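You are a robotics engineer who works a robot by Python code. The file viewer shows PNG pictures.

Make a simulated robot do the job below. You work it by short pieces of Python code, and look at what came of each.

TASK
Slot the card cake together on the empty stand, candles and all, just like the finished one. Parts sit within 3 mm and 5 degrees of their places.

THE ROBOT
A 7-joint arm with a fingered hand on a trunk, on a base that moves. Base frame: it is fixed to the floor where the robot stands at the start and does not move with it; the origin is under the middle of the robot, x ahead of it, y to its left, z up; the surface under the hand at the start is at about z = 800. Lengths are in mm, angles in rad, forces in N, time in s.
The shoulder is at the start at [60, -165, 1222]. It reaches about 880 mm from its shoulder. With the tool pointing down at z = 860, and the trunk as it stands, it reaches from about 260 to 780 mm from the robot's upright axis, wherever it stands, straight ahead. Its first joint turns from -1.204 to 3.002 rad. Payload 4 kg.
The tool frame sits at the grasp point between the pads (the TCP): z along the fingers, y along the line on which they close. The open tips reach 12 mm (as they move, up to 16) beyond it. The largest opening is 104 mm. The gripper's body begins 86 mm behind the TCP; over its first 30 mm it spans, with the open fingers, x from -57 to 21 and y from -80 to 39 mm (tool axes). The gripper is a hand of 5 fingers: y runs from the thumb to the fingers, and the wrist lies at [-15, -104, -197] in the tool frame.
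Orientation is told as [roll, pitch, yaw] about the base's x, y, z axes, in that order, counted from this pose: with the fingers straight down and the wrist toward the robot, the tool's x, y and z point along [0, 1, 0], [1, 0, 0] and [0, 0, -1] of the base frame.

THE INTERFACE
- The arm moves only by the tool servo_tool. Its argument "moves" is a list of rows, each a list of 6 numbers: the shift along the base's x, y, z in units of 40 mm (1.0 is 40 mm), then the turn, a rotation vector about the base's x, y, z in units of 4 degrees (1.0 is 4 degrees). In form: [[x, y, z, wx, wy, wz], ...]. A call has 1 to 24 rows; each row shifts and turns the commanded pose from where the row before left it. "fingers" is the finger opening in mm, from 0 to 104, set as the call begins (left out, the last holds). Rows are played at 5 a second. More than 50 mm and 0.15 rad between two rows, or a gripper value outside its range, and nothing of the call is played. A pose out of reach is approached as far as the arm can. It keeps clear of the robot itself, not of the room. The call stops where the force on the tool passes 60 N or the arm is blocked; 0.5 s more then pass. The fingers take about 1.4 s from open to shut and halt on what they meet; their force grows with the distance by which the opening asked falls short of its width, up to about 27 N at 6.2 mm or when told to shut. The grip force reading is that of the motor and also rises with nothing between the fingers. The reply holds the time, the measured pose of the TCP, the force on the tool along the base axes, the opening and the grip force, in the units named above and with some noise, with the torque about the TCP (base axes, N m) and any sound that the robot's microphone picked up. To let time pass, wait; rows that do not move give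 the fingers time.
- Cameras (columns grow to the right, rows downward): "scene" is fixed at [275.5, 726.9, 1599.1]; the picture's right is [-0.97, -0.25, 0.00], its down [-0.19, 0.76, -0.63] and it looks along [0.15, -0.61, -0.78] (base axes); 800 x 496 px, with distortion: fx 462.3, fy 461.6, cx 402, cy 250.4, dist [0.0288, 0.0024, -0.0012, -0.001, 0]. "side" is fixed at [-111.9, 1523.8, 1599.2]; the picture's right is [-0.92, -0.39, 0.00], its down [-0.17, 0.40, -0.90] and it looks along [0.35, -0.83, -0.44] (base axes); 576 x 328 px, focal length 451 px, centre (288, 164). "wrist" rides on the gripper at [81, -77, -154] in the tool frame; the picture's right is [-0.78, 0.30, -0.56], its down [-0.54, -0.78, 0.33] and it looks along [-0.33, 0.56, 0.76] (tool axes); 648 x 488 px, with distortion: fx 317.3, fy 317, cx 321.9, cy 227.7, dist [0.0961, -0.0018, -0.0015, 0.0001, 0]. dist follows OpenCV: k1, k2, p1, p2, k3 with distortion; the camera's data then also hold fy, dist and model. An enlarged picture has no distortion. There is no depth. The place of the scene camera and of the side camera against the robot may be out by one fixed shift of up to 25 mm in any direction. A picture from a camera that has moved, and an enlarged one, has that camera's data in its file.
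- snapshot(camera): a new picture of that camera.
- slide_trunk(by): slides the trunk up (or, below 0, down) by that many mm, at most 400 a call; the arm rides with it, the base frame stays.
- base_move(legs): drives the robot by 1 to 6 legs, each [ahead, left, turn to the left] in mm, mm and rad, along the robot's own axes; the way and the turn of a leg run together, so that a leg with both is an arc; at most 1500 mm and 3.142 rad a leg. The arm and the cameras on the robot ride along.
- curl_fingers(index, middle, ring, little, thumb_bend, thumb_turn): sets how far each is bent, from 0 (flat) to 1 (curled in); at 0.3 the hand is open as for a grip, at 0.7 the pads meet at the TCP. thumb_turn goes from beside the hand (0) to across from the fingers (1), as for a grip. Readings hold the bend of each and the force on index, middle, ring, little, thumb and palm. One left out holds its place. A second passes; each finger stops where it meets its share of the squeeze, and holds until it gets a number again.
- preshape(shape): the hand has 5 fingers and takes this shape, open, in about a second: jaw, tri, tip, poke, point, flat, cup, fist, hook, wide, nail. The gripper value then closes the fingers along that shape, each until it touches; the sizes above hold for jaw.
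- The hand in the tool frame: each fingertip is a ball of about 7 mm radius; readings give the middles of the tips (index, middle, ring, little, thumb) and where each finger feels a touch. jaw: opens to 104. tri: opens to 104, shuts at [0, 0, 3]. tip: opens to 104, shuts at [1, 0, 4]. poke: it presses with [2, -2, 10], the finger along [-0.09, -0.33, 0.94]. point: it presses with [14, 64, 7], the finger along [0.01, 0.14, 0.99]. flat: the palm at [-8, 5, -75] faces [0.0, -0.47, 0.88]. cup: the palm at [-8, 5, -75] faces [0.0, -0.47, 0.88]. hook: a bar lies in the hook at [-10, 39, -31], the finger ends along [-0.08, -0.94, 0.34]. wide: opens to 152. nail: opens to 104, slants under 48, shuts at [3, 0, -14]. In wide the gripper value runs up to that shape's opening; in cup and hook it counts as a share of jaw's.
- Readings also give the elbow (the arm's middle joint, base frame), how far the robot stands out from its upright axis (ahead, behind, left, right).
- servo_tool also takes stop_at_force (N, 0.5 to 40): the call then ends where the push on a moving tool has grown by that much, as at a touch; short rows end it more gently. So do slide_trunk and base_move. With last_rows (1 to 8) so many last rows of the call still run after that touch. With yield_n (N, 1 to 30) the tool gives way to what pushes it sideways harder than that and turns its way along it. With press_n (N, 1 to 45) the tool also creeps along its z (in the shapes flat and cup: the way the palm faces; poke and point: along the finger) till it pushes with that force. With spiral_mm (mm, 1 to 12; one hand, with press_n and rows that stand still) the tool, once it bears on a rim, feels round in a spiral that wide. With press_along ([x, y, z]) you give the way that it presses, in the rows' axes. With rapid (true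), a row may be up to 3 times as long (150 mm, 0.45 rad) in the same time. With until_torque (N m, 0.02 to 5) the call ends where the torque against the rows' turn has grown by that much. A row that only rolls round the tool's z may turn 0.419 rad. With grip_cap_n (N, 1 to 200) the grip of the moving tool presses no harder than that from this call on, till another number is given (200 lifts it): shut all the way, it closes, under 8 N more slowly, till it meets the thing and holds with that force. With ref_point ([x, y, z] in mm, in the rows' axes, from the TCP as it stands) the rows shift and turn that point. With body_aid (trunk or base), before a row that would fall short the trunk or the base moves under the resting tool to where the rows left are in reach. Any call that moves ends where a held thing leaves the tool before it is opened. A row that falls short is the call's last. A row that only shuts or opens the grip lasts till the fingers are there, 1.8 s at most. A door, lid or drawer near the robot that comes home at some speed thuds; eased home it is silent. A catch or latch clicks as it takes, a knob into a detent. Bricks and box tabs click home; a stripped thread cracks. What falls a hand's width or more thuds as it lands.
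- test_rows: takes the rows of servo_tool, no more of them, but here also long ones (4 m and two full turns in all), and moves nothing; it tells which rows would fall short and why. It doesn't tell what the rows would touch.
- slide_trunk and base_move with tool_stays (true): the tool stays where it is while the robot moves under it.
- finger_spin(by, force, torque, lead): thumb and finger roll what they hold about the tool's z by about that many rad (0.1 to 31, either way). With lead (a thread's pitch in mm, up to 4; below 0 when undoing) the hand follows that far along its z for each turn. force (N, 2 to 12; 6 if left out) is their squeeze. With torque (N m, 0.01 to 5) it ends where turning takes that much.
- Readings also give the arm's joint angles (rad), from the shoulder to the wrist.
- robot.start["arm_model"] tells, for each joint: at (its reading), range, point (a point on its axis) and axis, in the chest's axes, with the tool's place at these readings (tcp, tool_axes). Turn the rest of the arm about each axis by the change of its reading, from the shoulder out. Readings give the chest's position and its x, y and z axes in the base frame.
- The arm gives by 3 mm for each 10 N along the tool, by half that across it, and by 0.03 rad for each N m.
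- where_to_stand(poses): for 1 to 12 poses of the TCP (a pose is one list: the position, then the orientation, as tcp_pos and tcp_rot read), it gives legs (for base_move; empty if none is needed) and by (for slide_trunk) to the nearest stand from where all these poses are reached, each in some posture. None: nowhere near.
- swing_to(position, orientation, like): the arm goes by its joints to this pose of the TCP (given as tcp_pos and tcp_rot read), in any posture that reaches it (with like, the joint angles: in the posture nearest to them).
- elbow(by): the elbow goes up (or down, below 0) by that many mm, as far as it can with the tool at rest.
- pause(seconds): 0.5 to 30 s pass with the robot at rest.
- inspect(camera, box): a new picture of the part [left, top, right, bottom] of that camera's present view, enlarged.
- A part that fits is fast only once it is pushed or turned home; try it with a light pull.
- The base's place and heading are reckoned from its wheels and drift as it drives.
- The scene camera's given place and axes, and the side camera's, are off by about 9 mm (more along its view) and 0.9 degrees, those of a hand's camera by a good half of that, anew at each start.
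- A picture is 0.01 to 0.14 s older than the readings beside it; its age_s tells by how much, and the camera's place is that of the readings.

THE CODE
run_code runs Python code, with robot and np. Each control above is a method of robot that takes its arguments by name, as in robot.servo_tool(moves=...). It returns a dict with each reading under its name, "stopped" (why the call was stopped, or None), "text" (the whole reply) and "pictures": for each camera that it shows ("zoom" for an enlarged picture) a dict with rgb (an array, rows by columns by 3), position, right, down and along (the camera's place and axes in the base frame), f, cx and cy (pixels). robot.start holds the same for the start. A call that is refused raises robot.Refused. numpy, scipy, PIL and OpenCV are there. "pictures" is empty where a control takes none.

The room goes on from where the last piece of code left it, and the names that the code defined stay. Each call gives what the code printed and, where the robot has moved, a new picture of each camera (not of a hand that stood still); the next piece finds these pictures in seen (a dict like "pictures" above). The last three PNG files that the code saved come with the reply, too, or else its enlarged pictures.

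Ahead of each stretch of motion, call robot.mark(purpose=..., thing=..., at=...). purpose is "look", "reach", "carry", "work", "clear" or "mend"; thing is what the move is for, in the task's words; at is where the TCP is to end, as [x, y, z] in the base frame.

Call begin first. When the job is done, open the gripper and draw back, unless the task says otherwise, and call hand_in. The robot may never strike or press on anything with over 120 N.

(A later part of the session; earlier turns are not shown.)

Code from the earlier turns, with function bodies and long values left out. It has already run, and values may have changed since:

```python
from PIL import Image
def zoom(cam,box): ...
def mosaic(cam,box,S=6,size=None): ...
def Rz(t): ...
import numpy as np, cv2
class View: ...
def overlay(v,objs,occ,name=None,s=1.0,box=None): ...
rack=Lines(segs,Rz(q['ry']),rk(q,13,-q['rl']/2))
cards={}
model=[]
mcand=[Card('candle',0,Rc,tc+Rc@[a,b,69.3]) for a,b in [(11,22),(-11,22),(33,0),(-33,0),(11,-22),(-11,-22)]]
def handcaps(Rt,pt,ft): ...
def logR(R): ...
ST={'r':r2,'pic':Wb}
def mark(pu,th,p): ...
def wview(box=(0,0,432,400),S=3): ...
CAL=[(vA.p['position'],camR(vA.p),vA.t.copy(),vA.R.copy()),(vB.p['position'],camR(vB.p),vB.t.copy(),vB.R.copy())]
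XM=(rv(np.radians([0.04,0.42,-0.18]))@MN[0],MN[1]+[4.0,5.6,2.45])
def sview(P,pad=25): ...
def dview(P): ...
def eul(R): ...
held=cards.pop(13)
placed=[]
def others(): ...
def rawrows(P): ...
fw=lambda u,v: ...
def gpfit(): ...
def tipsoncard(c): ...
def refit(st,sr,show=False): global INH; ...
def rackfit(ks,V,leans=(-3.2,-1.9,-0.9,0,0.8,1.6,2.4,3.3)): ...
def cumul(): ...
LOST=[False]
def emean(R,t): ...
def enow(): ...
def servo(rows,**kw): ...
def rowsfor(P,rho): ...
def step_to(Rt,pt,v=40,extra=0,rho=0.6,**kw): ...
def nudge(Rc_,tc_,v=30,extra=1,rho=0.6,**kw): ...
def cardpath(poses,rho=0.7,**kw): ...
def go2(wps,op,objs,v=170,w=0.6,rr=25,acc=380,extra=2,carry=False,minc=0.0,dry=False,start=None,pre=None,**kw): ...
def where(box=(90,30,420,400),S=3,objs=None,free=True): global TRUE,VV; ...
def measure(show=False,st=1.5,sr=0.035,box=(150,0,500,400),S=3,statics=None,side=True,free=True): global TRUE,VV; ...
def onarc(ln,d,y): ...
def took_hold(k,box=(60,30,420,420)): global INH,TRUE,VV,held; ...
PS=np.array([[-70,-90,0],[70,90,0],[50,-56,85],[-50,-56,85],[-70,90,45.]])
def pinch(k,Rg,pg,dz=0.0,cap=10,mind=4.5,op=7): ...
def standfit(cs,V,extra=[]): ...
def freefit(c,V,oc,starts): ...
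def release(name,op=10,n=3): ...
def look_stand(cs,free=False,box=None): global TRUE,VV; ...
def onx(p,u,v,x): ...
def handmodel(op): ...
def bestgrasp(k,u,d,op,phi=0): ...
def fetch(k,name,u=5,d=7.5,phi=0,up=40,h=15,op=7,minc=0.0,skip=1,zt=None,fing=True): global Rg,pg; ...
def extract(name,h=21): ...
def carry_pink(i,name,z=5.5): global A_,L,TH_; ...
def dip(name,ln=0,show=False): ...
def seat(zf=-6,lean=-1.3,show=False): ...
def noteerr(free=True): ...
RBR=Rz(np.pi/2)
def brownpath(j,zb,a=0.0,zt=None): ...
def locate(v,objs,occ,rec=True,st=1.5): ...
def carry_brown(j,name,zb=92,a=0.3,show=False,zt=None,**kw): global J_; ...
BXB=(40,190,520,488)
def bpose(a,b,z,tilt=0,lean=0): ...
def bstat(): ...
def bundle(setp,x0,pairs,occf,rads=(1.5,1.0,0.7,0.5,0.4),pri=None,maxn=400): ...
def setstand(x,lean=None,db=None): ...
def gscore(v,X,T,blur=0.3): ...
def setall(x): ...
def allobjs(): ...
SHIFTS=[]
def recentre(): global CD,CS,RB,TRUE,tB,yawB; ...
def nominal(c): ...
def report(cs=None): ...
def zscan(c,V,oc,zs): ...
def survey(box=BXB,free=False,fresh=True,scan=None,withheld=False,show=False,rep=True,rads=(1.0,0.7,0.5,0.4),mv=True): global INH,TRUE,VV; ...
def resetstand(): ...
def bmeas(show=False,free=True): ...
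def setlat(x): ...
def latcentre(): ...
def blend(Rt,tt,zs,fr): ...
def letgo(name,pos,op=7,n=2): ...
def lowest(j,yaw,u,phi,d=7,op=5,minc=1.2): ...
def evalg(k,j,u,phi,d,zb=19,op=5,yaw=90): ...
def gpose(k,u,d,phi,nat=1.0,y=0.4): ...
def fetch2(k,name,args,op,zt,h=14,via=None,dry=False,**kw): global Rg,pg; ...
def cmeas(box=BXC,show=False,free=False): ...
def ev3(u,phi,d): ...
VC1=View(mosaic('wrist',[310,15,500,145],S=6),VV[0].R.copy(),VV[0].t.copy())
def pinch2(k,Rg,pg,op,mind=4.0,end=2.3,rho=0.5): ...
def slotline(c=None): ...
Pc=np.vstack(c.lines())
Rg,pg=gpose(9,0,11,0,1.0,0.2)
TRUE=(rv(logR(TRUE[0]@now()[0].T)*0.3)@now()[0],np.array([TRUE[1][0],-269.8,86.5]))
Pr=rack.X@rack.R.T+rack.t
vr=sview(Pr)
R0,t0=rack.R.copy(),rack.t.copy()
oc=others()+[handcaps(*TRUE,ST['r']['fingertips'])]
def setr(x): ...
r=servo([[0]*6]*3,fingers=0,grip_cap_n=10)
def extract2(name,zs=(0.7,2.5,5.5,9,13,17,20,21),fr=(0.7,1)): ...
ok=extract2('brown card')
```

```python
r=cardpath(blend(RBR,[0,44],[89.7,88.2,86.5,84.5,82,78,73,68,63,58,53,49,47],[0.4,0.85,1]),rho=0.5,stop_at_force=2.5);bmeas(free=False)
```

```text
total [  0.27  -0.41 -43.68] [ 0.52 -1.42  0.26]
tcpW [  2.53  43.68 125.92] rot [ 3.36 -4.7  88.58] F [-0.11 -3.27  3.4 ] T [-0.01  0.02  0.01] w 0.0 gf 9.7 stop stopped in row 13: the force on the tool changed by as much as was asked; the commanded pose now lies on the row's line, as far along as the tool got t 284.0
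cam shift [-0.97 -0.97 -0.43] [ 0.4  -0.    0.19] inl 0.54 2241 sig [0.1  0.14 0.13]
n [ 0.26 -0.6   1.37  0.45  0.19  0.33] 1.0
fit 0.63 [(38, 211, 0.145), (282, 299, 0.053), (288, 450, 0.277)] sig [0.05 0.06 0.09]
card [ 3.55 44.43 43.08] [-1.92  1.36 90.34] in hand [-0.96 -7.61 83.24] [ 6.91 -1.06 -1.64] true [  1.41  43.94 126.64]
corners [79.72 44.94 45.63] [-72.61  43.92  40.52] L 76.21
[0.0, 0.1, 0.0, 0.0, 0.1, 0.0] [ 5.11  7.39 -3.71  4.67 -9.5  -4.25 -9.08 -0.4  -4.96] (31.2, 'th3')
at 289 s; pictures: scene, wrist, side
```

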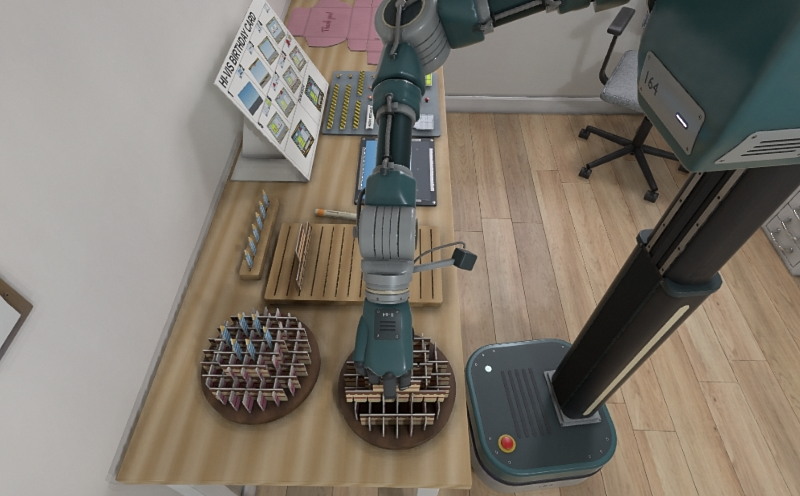

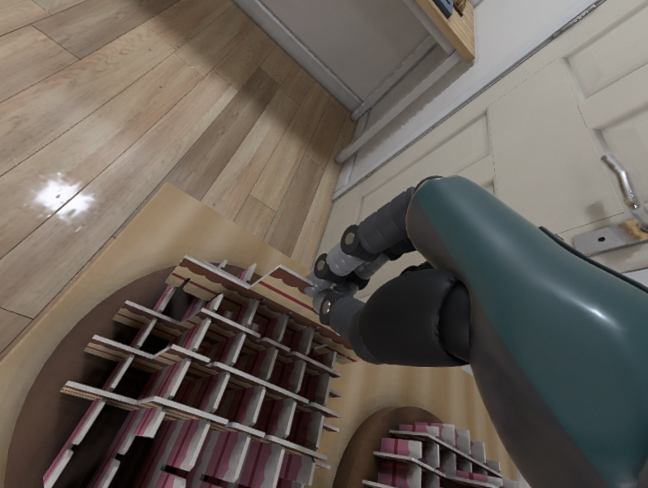

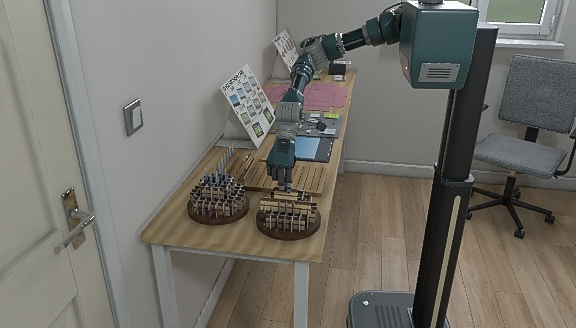

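```python
print(ST['r']['text'])
VV=[wview(BXB,3),sview(PS),dview(PS)];VV[2].wt=0.5
Image.fromarray(VV[0].p['rgb']).save('w71.png')
Image.fromarray(VV[1].p['rgb']).resize((1200,int(1200*VV[1].p['rgb'].shape[0]/VV[1].p['rgb'].shape[1])),Image.LANCZOS).save('s71.png')
z2=zoom('side',[245,172,335,223]);Image.fromarray(z2['rgb']).resize((1152,656),Image.LANCZOS).save('d71.png')
```

```text
clock: 284.0
tcp_pos: [333.4, 454.3, 945.9]
tcp_rot: [-0.016, -0.091, 1.797]
contact_force: [0.7, -3.2, 3.4]
ft_torque: [-0.02, 0.02, 0.01]
width: 0.0
grip_force: 9.7
shape: tri
bend: [0.7, 0.71, 1.0, 1.0, 0.71, 1.0]
finger forces: [0.0, 0.1, 0.0, 0.0, 0.1, 0.0]
fingertips: [[8.8, 3.9, 4.3], [-9.4, 5.3, 4.1], [-25.1, -3.3, -65.4], [-37.4, -4.4, -70.0], [1.3, -2.5, 1.1]]
joint angles: [1.21, 0.237, -1.833, 1.531, 1.246, -0.494, -0.073]
elbow: [405.3, 41.3, 1248.6]
joints allow a turn about the tool's z of: [2.443, 0.0]
trunk travel left (down, up): [-866.0, 44.0]
robot x, y, heading: [-26.2, 125.5, 0.348]
stands out: [509.0, 240.0, 240.0, 297.0]
chest position: [-18.5, 125.9, 1370.7]
chest axes: [[0.9393, 0.3431, -0.0026], [-0.343, 0.9393, 0.0013], [0.0029, -0.0003, 1.0]]
stopped in row 13: the force on the tool changed by as much as was asked; the commanded pose now lies on the row's line, as far along as the tool got
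at 293 s; pictures: w71.png, s71.png, d71.png
```

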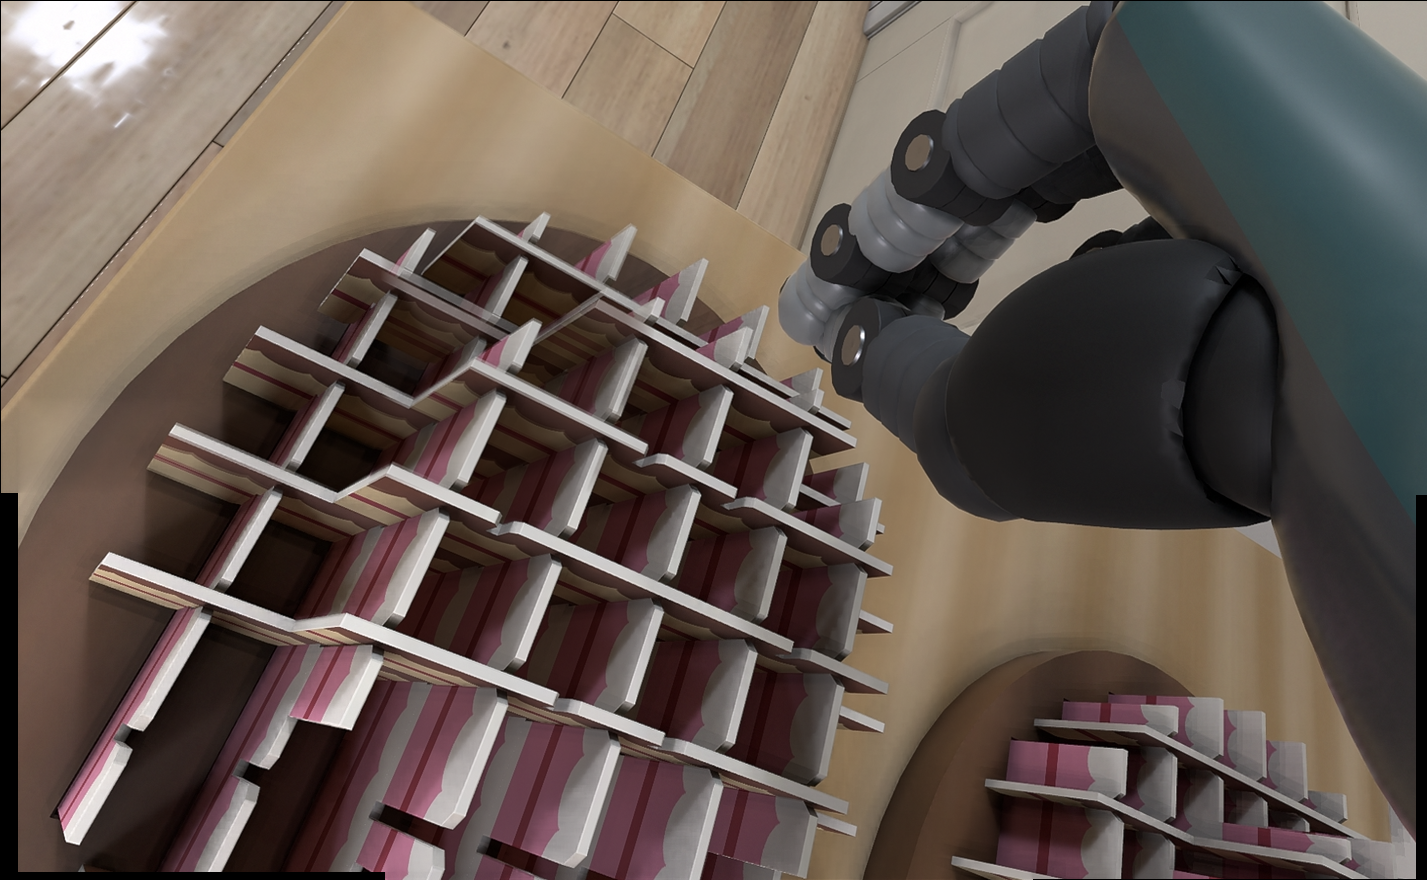

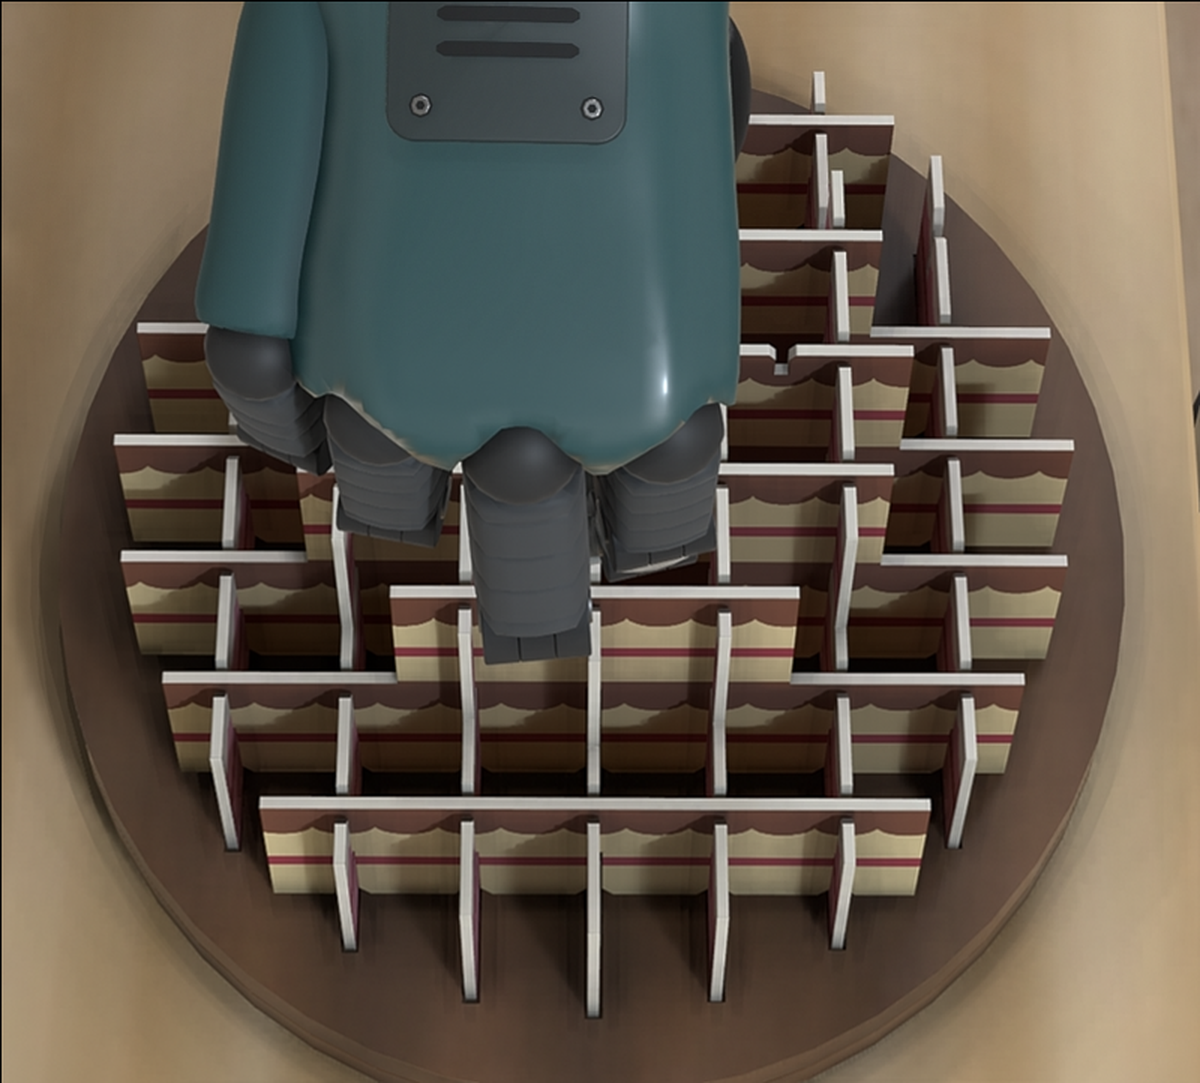

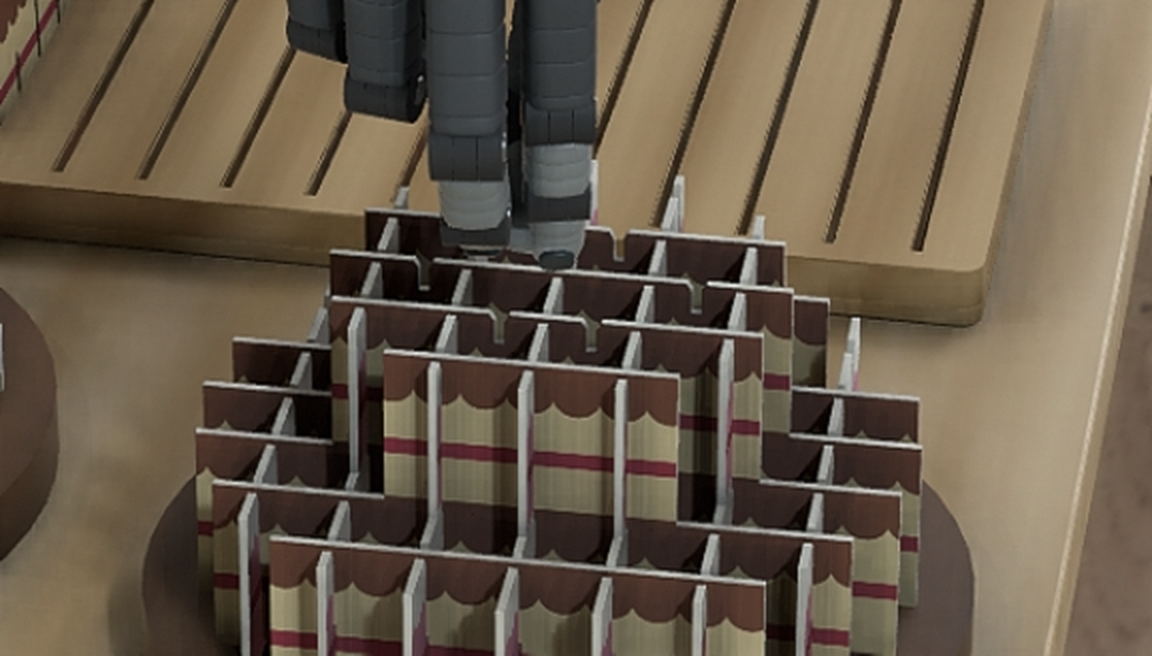

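```python
CAL.pop();gpfit();held.pos=2;placed.append(held);held.zmin=1.0
resetstand();LOST[0]=True;survey(scan=(held,np.arange(0,12,0.5)),show=True,mv=False)
```

```text
z [(1.33, np.float64(0.0)), (1.28, np.float64(0.5)), (1.18, np.float64(1.0))]
cam shift [ 0.36 -0.2  -0.83] [0.1  0.05 0.18] inl 0.59 2574 sig [0.07 0.13 0.09]
survey 0.83 stand [0. 0. 0.] [0. 0. 0.]
n [-0.2   1.65 -1.27 -0.34 -0.01 -0.05] 1.0
true [  1.21  45.59 125.38] [ 3.42 -4.78 88.71]
pink -3 d [-0.3  1.   0.5] rot [-0.  0. -0.]
pink 3 d [-0.5  0.2  0.2] rot [ 0.2  0.  -0.1]
pink 2 d [-0.6  0.5  0.2] rot [ 0.1  0.  -0. ]
pink 1 d [-0.6  0.1  0.2] rot [-0.   0.2 -0.1]
pink 0 d [-0.5  0.6  0.1] rot [ 0.   0.1 -0.1]
pink -1 d [-0.4  1.   0.2] rot [ 0.1  0.1 -0. ]
pink -2 d [-0.4  0.9  0.3] rot [ 0.1  0.1 -0.1]
brown 0 d [-0.6  0.6  0.2] rot [ 0.1  0.1 -0.6]
brown -1 d [-0.6  0.6  0.2] rot [ 0.1  0.1 -0.6]
brown 1 d [-0.5  0.6  0.3] rot [ 0.1  0.1 -0.5]
brown -3 d [-0.5  0.4 -0.2] rot [-0.5  0.3 -0.3]
brown 3 d [-0.6  0.6  0.3] rot [ 0.1  0.1 -0.5]
brown 2 d [-0.3  0.4  0.3] rot [-0.   0.1 -0.4]
at 293 s; pictures: sv114.png
```

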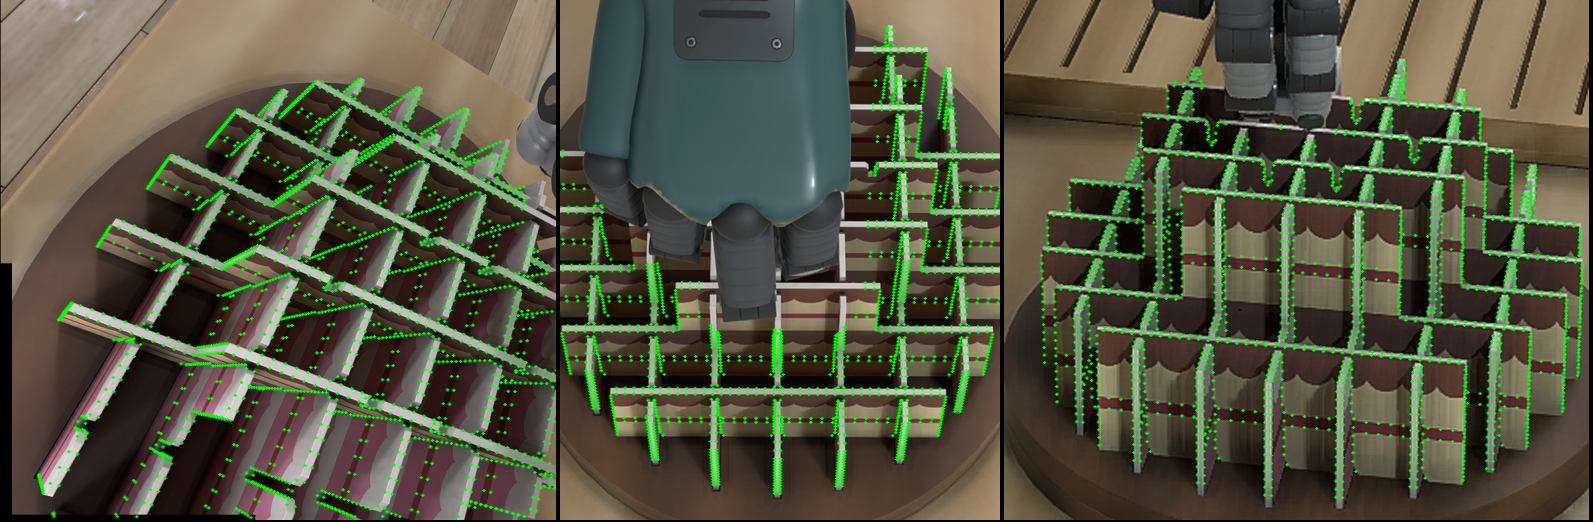

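```python
latcentre()
A2=(0,10,0,1.0,0.4)
fetch2(2,'brown card',A2,7,0,h=18,via=[])
```

```text
lattice -0.37 0.56 -0.1
rows 21 clear (4.3, 'mid3', ('brown', 2, [191.0, -275.0]), [193.0, -275.0, 81.0]) aim [ 192.58 -274.61   81.18] [-0.14 -5.19 -0.84]
tcpW [ 192.51 -275.51   82.41] rot [-0.06 -5.07 -1.32] F [ 0.53  0.07 -1.  ] T [ 0.01 -0.   -0.02] w 7.5 gf 0.0 stop None t 297.3
cam shift [-0.02 -1.06 -0.31] [-0.06  0.01  0.13] inl 0.76 559 sig [0.25 0.41 0.2 ]
true [ 192.65 -276.52   82.16] [-0.12 -5.06 -1.18]
n [ 0.06 -1.91  0.99  0.04  0.13 -0.34] 0.5
err [ 0.07 -1.91  0.99] [ 0.04  0.13 -0.33] [ 11.   10.9 -12.2]
brown 2 fit 0.9 t [ 0.05 -0.12  0.03] rot [ 0.04  1.56 -0.03] top 2.35
at 297 s; pictures: scene, wrist, side, t1.png
```

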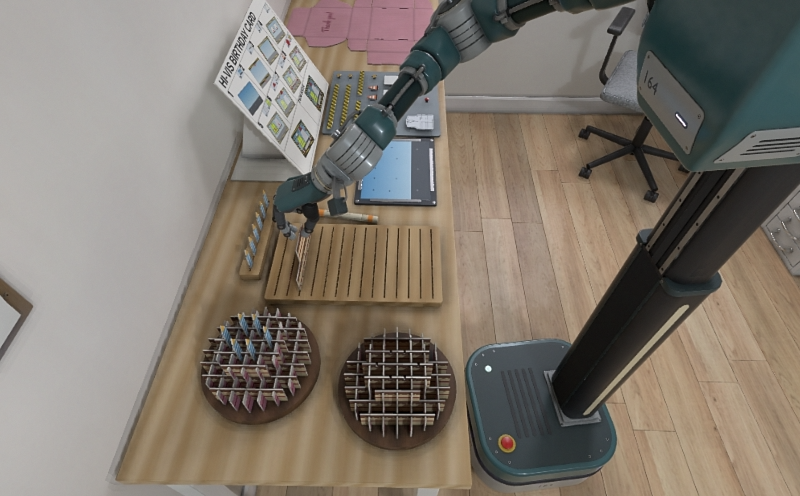

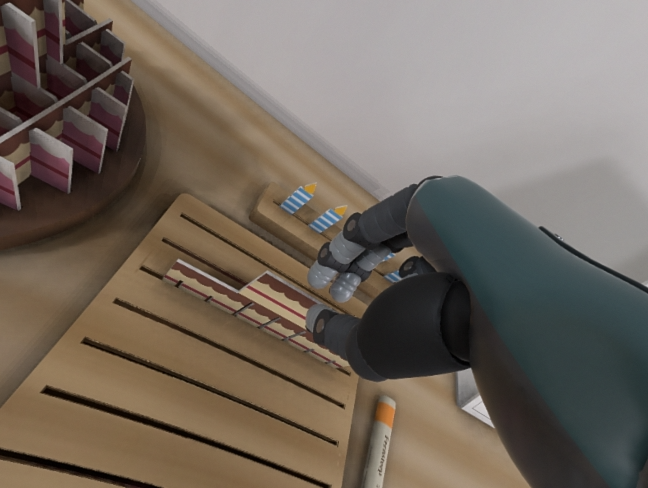

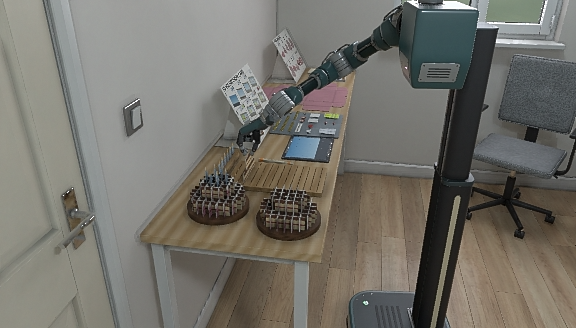

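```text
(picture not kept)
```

```python
VC2=View(mosaic('wrist',[245,170,365,260],S=6),VV[0].R.copy(),VV[0].t.copy())
ok=pinch2(2,Rg,pg,7,mind=6);print(ok)
```

```text
step [ -0.05   1.91 -19.03] [-0.04 -0.13  0.33]
tcpW [ 194.52 -274.4    64.14] rot [-0.12 -4.97 -1.3 ] F [-0.07  0.12 -0.5 ] T [0.02 0.   0.02] w 7.5 gf 0.0 stop None t 298.7
cam shift [-1.85 -0.16 -1.22] [-0.07 -0.13  0.13] inl 0.75 507 sig [0.26 0.42 0.18]
true [ 193.19 -274.56   63.22] [-0.19 -5.1  -1.18]
n [ 0.6  -0.43  0.34 -0.02  0.12 -0.42] 0.0
err [0.59 0.05 0.09] tips [  7.11   8.29  -9.23   7.2   -8.61  -9.4   -6.83   0.04 -10.27]
tcpW [ 194.08 -274.36   64.19] rot [-0.11 -4.99 -1.29] F [ 0.58 -0.15 -0.5 ] T [-0.02 -0.05  0.  ] w 0.2 gf 10.0 stop None t 300.0
[[7.0, 4.6, 4.6], [-8.9, 5.1, 3.9]] [-0.5, -6.9, 3.5] [4.9, 4.3, 0.0, 0.0, 9.3, 0.0]
cam shift [ 1.55 -0.58  1.19] [0.04 0.84 0.12] inl 0.71 302 sig [0.96 1.04 0.66]
n [ 1.09 -0.56  1.25  0.1   1.07 -0.41] 0.0
0.8 true [ 193.68 -274.69   64.13] card [ 190.78 -274.83  -13.92] [-0.06  1.19 -1.43] in hand [-0.15 -8.54 77.63] [ 5.34 -0.04  0.25]
tips [  8.52   8.34  -9.54   8.61  -8.56  -9.75  -5.44   0.08 -10.25]
True
at 300 s; pictures: scene, wrist, side, t0.png, t1.png
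```

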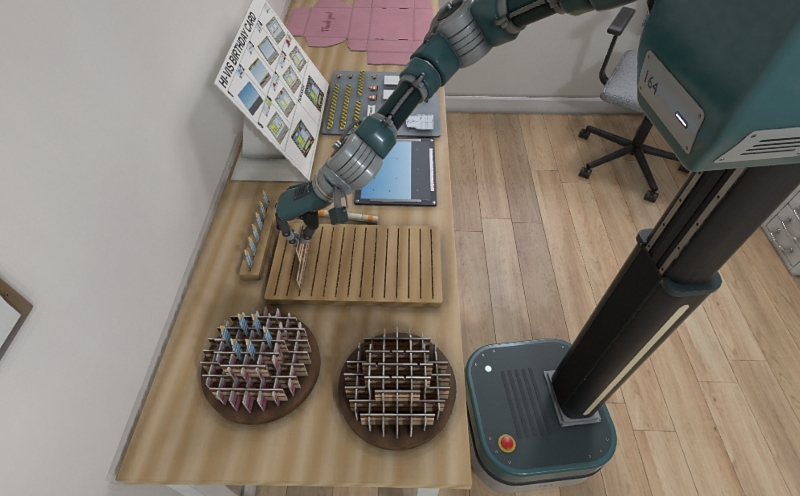

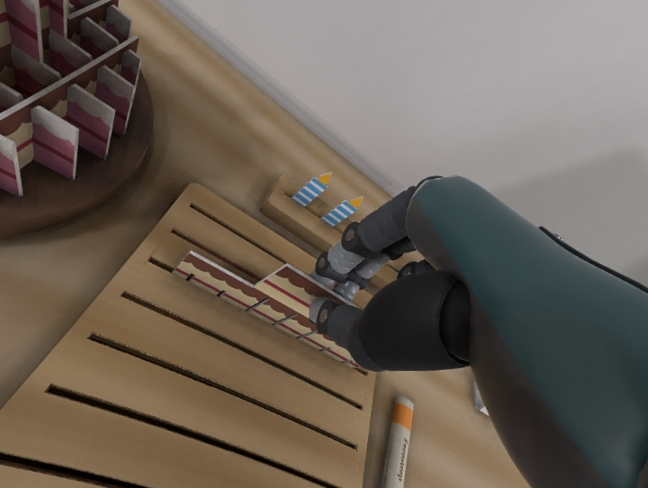

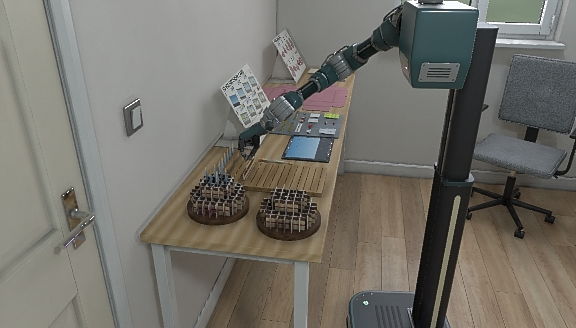

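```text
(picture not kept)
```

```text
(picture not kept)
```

```python
CAL.pop();gpfit();pos,Rc_,tc_,Rv=CAL[-1];Rt=Rv@XM[0].T;TRUE=(Rt,tc_-Rt@XM[1])
held.t=held.t-[0,0,0.6];INH=(TRUE[0].T@held.R,TRUE[0].T@(held.t-TRUE[1]))
def extract2(name,zs=(0.7,2.5,5.5,9,13,17,20,21),fr=(0.7,1)):
    R,t=TRUE;mark('carry',name,t+[0,0,zs[-1]]);ln=logR(rack.R.T@held.R)[1];da=-ln*(held.H-14)*0.8
    r=servo(rowsfor([TRUE]+[(R,t+[da*(fr[n] if n<len(fr) else 1),0,z]) for n,z in enumerate(zs)],1.0),stop_at_force=2.5);print(r['finger forces'],np.array(r['fingertips'])[[0,1,4],1])
    if r['finger forces'][4]<2: print('LOST');return False
    f=measure(box=(0,0,420,460),statics=list(cards.values())+[rack]+model,side=False,st=1,sr=0.03);T=tipsoncard(held);print(T.ravel());return f>0.65 and T[:,2].max()<-3.0 and not r['stopped'] and r['finger forces'][4]>8.3
ok=extract2('brown card');print(ok)
if ok: carry_brown(-2,'brown card',zb=92,a=0.5,zt=TRUE[1][2]+96)
```

```text
tcpW [ 193.6  -276.08   83.29] rot [-0.2  -4.98 -1.22] F [ 0.1  -0.44  0.6 ] T [-0.03  0.02 -0.02] w 0.2 gf 9.7 stop None t 301.9
[4.9, 4.5, 0.0, 0.0, 9.5, 0.0] [ 4.6  5.7 -6.9]
cam shift [-0.97  0.9   0.34] [0.13 0.03 0.02] inl 0.86 1043 sig [0.2  0.2  0.15]
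n [ 1.04 -0.7  -0.49  0.11  0.27 -0.44] 0.33
fit 0.94 [(325, 350, 0.033), (333, 350, 0.046)] sig [0.05 0.07 0.14]
card [ 190.03 -273.2     5.69] [ 1.52  1.31 -0.89] in hand [ 1.59 -9.27 77.19] [ 6.26  1.54 -0.23] true [ 192.57 -274.83   83.39]
[  8.16   8.56  -9.98   8.09  -8.34  -9.73  -5.87   0.41 -10.69]
True
rows 21 clear (8.7, 'card', ('pink', 0, [0.0, 0.0]), [0.0, -43.0, 170.0]) aim [  0.03 -43.21 169.76] [ 3.71 -6.12 89.67]
tcpW [  1.03 -44.98 170.11] rot [ 3.58 -6.61 89.55] F [ 0.78 -0.19  1.  ] T [-0.01 -0.02 -0.01] w 0.2 gf 10.3 stop None t 306.8
[5.0, 4.7, 0.0, 0.0, 9.8, 0.0] []
cam shift [ 0.36  0.89 -0.55] [-0.01 -0.02  0.01] inl 0.72 2602 sig [0.11 0.21 0.13]
n [ 1.39 -0.91 -0.18  0.22 -0.4  -0.12] 0.25
fit 0.86 [(309, 349, 0.052), (368, 399, 0.056), (382, 482, 0.182)] sig [0.03 0.04 0.05]
card [  2.1  -44.33  92.38] [-0.36 -0.7  90.07] in hand [ 1.91 -8.94 76.65] [ 5.78  1.59 -0.41] true [  1.42 -44.11 169.57]
corners [ 78.31 -44.24  92.86] [-74.11 -44.42  91.9 ] L 76.21
[  8.54   8.26 -10.62   8.41  -8.64 -10.36  -5.52   0.16 -11.21]
at 307 s; pictures: scene, wrist, side, t0.png, t1.png
```

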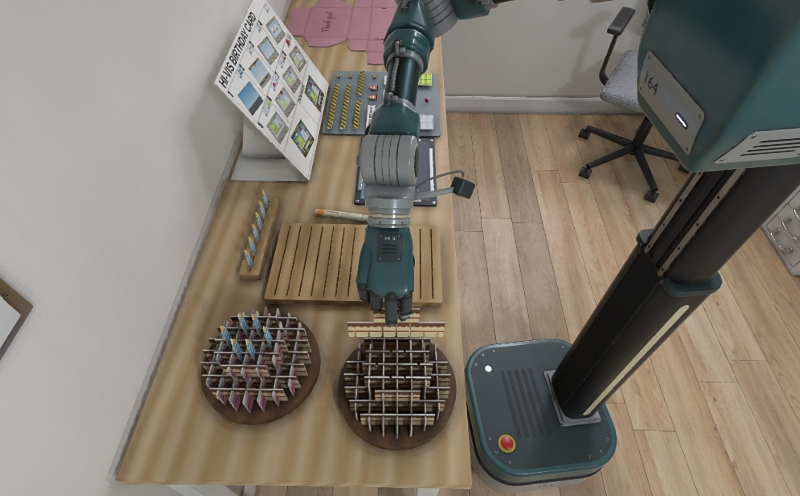

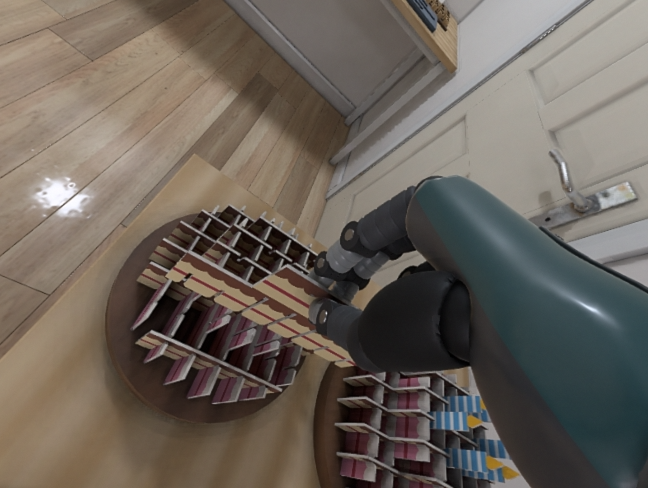

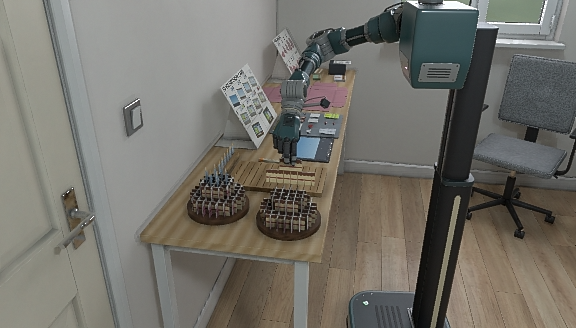

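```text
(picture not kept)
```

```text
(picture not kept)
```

```python
r=cardpath(blend(RBR,[0,-44],[91,89,86.8,84.5,82,78,73,69],[0.4,0.85,1]),rho=0.6,stop_at_force=2.5);bmeas(free=False)
```

```text
total [ -1.61   1.28 -23.39] [-0.7   0.36 -0.07]
tcpW [ -1.79 -41.85 146.69] rot [ 2.9  -5.71 89.41] F [-0.85 -0.51  0.5 ] T [0.01 0.02 0.  ] w 0.2 gf 10.0 stop None t 308.8
cam shift [ 1.2  -0.38 -1.44] [0.04 0.01 0.17] inl 0.72 2388 sig [0.11 0.19 0.12]
n [-0.05  0.57 -0.96 -0.15 -0.37  0.01] 0.0
fit 0.85 [(280, 316, 0.043), (339, 382, 0.051), (323, 415, 0.199)] sig [0.04 0.04 0.05]
card [ -0.28 -43.12  68.03] [-0.5   0.09 89.3 ] in hand [ 1.77 -8.71 76.78] [5.63 1.24 0.34] true [ -0.87 -41.86 145.3 ]
corners [ 75.92 -44.04  68.69] [-76.48 -42.19  67.36] L 76.21
[5.0, 4.5, 0.0, 0.0, 9.8, 0.0] [  8.38   8.1  -10.5    8.49  -8.8  -10.32  -5.57  -0.18 -11.09] (49.8, 'th3')
at 309 s; pictures: scene, wrist, side, t0.png
```

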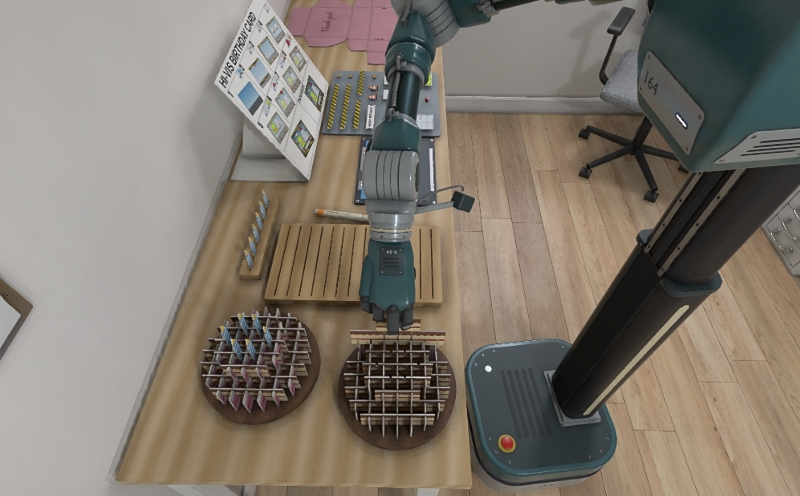

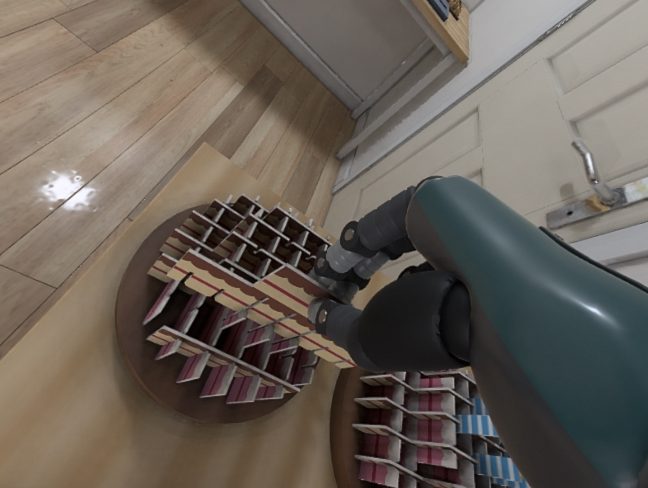

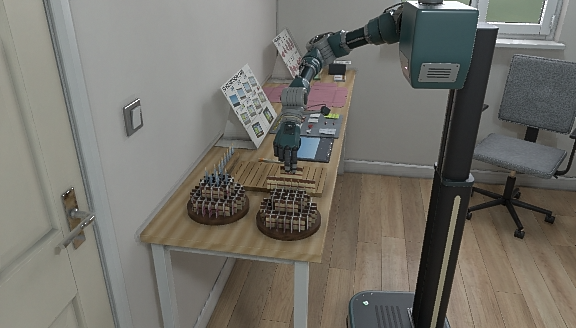

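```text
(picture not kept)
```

```python
r=cardpath(blend(Rz(np.radians(-0.3))@RBR,[0.1,-44],[66,62,57.5,53,49,46.5],[0.5,1]),rho=0.6,stop_at_force=2.5);bmeas(free=False)
```

```text
total [  1.05  -1.01 -21.52] [0.09 0.5  0.4 ]
tcpW [  1.22 -42.33 123.87] rot [ 3.4  -5.31 90.04] F [0.15 0.58 0.1 ] T [ 0.02 -0.01  0.01] w 0.2 gf 10.1 stop None t 310.4
cam shift [-0.64  0.05 -0.03] [0.07 0.01 0.03] inl 0.69 2047 sig [0.11 0.2  0.13]
n [ 0.32  1.14 -0.43 -0.1  -0.18  0.12] 0.0
fit 0.81 [(235, 276, 0.038), (281, 337, 0.072), (203, 271, 0.221)] sig [0.04 0.05 0.06]
card [  0.25 -43.86  46.63] [ 0.15  0.51 89.89] in hand [ 1.91 -9.34 76.74] [6.13 1.35 0.26] true [  0.52 -42.07 123.93]
corners [ 76.46 -44.    46.43] [-75.96 -43.71  46.82] L 76.21
[5.0, 4.5, 0.1, 0.0, 9.9, 0.1] [  8.38   8.09 -10.41   8.46  -8.8  -10.21  -5.57  -0.17 -11.11] (28.5, 'th3')
at 310 s; pictures: scene, wrist, side, t1.png
```

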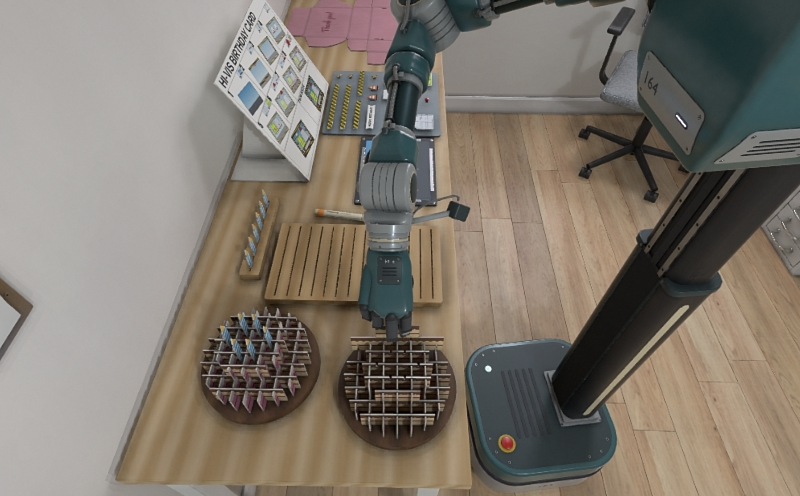

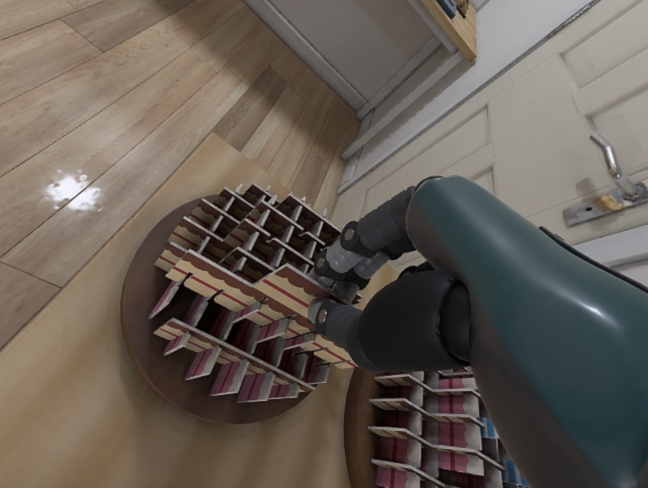

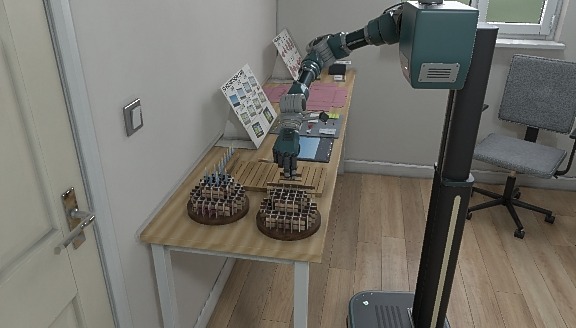

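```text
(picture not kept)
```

```python
R,t=TRUE
r=servo(rawrows([TRUE]+[(R,t+[-0.15,-0.4,-z]) for z in (2.5,5,7)]),stop_at_force=2.5);f=bmeas(free=False)
if f>0.7 and abs(held.t[1]+44)<1.5 and abs(held.t[0])<1.5 and held.t[2]<41.5:
    letgo('brown card',-2,op=8)
    resetstand();survey(box=BXB,scan=(held,np.arange(0,40,1.)),show=True,mv=False)
```

```text
tcpW [  0.51 -42.66 116.58] rot [ 3.41 -5.22 90.01] F [ 0.34  0.53 -0.6 ] T [-0.03  0.02 -0.01] w 0.2 gf 10.4 stop None t 311.3
cam shift [-0.75 -0.69 -0.68] [ 0.13 -0.03  0.06] inl 0.71 1933 sig [0.11 0.2  0.13]
n [-0.33  0.67 -1.21 -0.1  -0.14  0.12] 0.0
fit 0.82 [(222, 262, 0.039), (235, 286, 0.05), (187, 242, 0.235)] sig [0.05 0.05 0.06]
card [ -0.45 -44.05  38.82] [ 0.07 -0.01 89.74] in hand [ 1.78 -8.67 76.81] [5.61 1.23 0.41] true [ -0.26 -42.94 116.13]
corners [ 75.76 -44.39  38.73] [-76.66 -43.7   38.92] L 76.21
[5.1, 4.4, 0.0, 0.0, 9.7, 0.0] [  8.36   8.1  -10.47   8.49  -8.8  -10.3   -5.58  -0.2  -11.06] (20.7, 'th3')
tcpW [  0.87 -42.9  116.8 ] rot [ 3.37 -5.25 90.  ] F [-0.41  0.41  0.2 ] T [-0.04  0.02 -0.01] w 7.5 gf 0.0 stop None t 312.8
[  9.3  11.8   4.4  -8.9  10.9   4.    0.3 -12.1   3.1] [0.1, 0.1, 0.0, 0.1, 0.0, 0.1] []
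z [(1.32, np.float64(0.0)), (1.24, np.float64(1.0)), (1.14, np.float64(2.0))]
cam shift [-0.84 -0.32 -0.69] [ 0.08 -0.05  0.03] inl 0.7 2286 sig [0.1  0.17 0.11]
survey 0.83 stand [0. 0. 0.] [0. 0. 0.]
n [ 0.08  0.67 -0.51 -0.14 -0.09  0.06] 0.0
true [  0.15 -42.94 116.83] [ 3.5  -5.27 90.  ]
pink -3 d [0.  0.2 0.5] rot [-0.   0.1  0.1]
pink 3 d [-0.1  0.1  0.2] rot [0.3 0.1 0.1]
pink 2 d [-0.2  0.1  0.2] rot [0.1 0.  0.1]
pink 1 d [-0.   0.   0.1] rot [0.1 0.1 0.1]
pink 0 d [-0.   0.1  0.3] rot [0.1 0.1 0. ]
pink -1 d [0.  0.3 0.3] rot [0.1 0.  0. ]
pink -2 d [-0.   0.3  0.3] rot [ 0.1  0.  -0. ]
brown 0 d [-0.2  0.1  0.3] rot [ 0.1  0.  -0.5]
brown -1 d [-0.2  0.1  0.2] rot [ 0.   0.1 -0.5]
brown 1 d [-0.2  0.1  0.3] rot [ 0.1  0.1 -0.4]
brown -3 d [0.  0.4 0.1] rot [ 0.2  0.1 -0.5]
brown 3 d [-0.3  0.   0.4] rot [ 0.1  0.1 -0.4]
brown 2 d [-0.3 -0.1  0.3] rot [ 0.1  0.1 -0.3]
brown -2 d [-0.   0.2  0.1] rot [ 0.1  0.1 -0.4]
at 313 s; pictures: scene, wrist, side, t0.png, sv122.png
```

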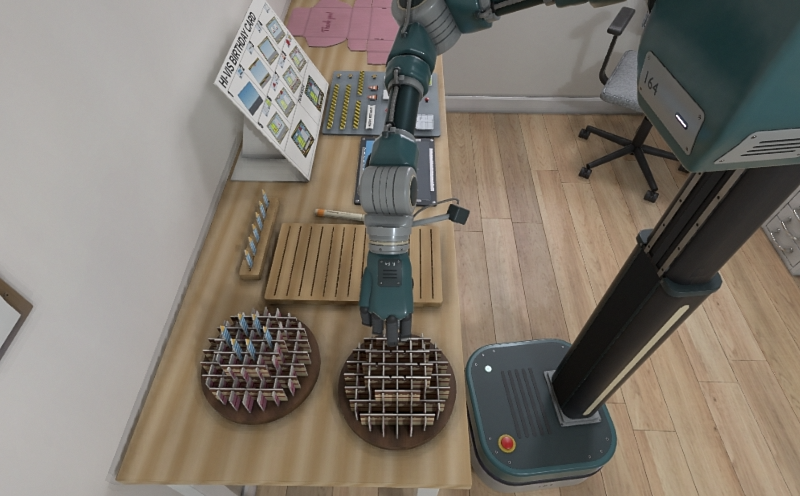

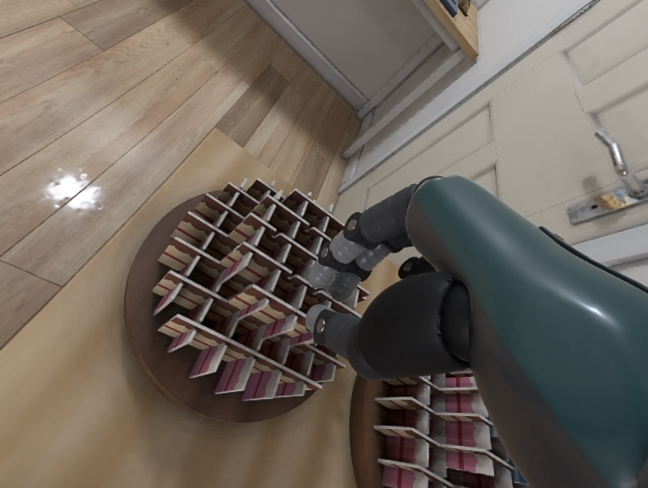

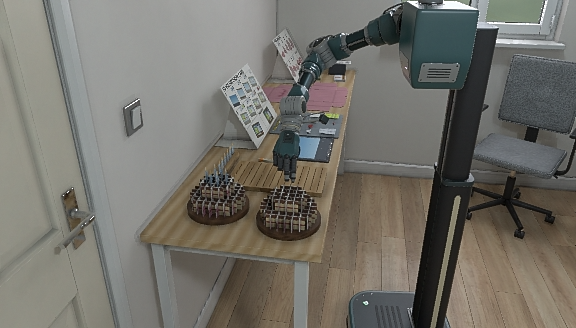

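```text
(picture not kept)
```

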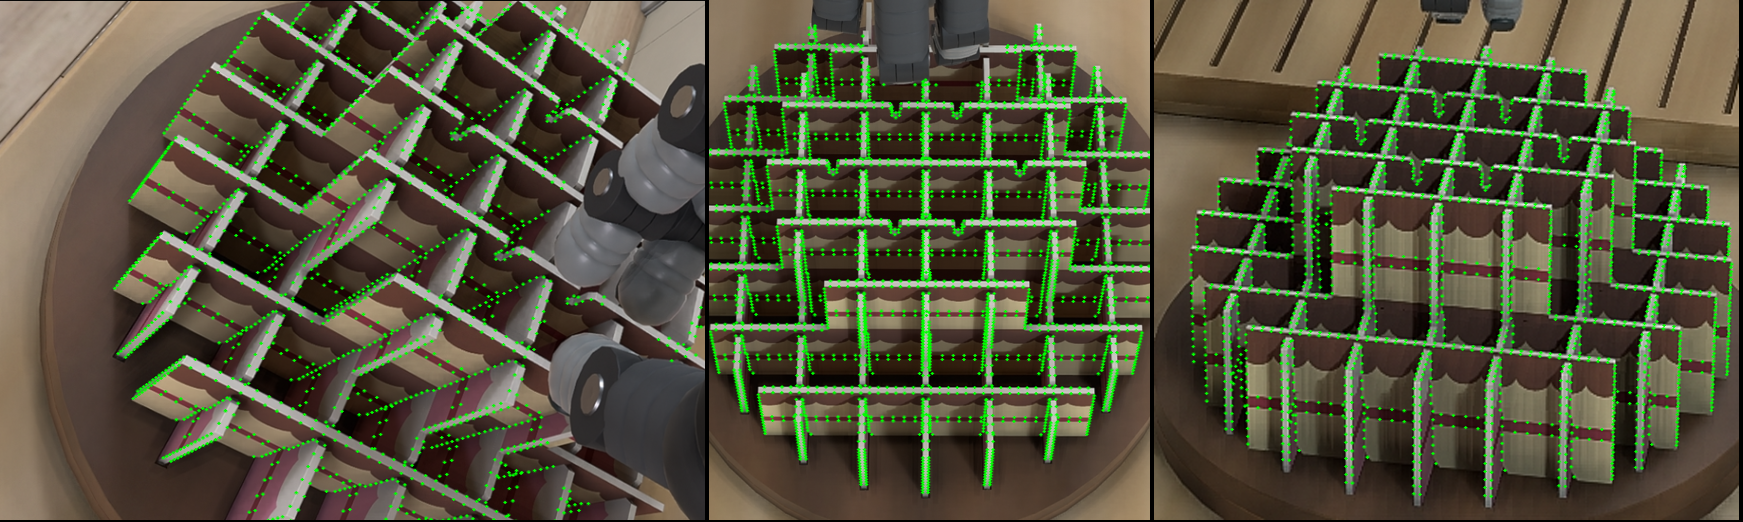

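```python
KEEP={c:(c.R.copy(),c.t.copy()) for c in placed}
for c in mcand: print(c.t,eul(c.R),c.H,c.zmin)
print(np.round(mcand[0].poly,1).tolist(), len(mcand[0].X))
Image.fromarray(VC2.p['rgb']).resize((1400,int(1400*VC2.p['rgb'].shape[0]/VC2.p['rgb'].shape[1])),Image.LANCZOS).save('c1.png')
Image.fromarray(VC1.p['rgb']).save('c2.png')
Pc=np.array([[270,-450,-25],[310,-240,55],[310,-450,55],[270,-240,-25.]])
vsc=sview(Pc);Image.fromarray(vsc.p['rgb']).save('c3.png');print(len(SHIFTS))
```

```text
Traceback (most recent call last):
  File "code180", line 3, in <module>
    for c in mcand: print(c.t,eul(c.R),c.H,c.zmin)
                                           ^^^^^^
AttributeError: 'Card' object has no attribute 'zmin'
at 313 s; pictures: none, as the robot has not moved
```

```python
for c in mcand: print(c.t,eul(c.R),c.H)
print(np.round(mcand[0].poly,1).tolist(), len(mcand[0].X))
Image.fromarray(VC2.p['rgb']).resize((1400,int(1400*VC2.p['rgb'].shape[0]/VC2.p['rgb'].shape[1])),Image.LANCZOS).save('c1.png')
Image.fromarray(VC1.p['rgb']).save('c2.png')
Pc=np.array([[270,-450,-25],[310,-240,55],[310,-450,55],[270,-240,-25.]])
vsc=sview(Pc);Image.fromarray(vsc.p['rgb']).resize((1200,int(1200*vsc.p['rgb'].shape[0]/vsc.p['rgb'].shape[1])),Image.LANCZOS).save('c3.png');print(len(SHIFTS))
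```

```text
[251.83 -20.55  69.3 ] [ 0.    0.   -1.25] 62
[229.84 -20.07  69.3 ] [ 0.    0.   -1.25] 62
[273.35 -43.03  69.3 ] [ 0.    0.   -1.25] 62
[207.36 -41.59  69.3 ] [ 0.    0.   -1.25] 62
[250.87 -64.54  69.3 ] [ 0.    0.   -1.25] 62
[228.88 -64.06  69.3 ] [ 0.    0.   -1.25] 62
[[-7.0, 0.0], [-3.4, 0.0], [-1.4, 3.0], [-1.4, 8.3], [1.4, 8.3], [1.4, 3.0], [3.4, 0.0], [7.0, 0.0], [7.0, 50.0], [3.6, 50.0], [4.5, 53.5], [0.0, 62.0], [-4.5, 53.5], [-3.6, 50.0], [-7.0, 50.0]] 280
3
at 313 s; pictures: c1.png, c2.png, c3.png
```

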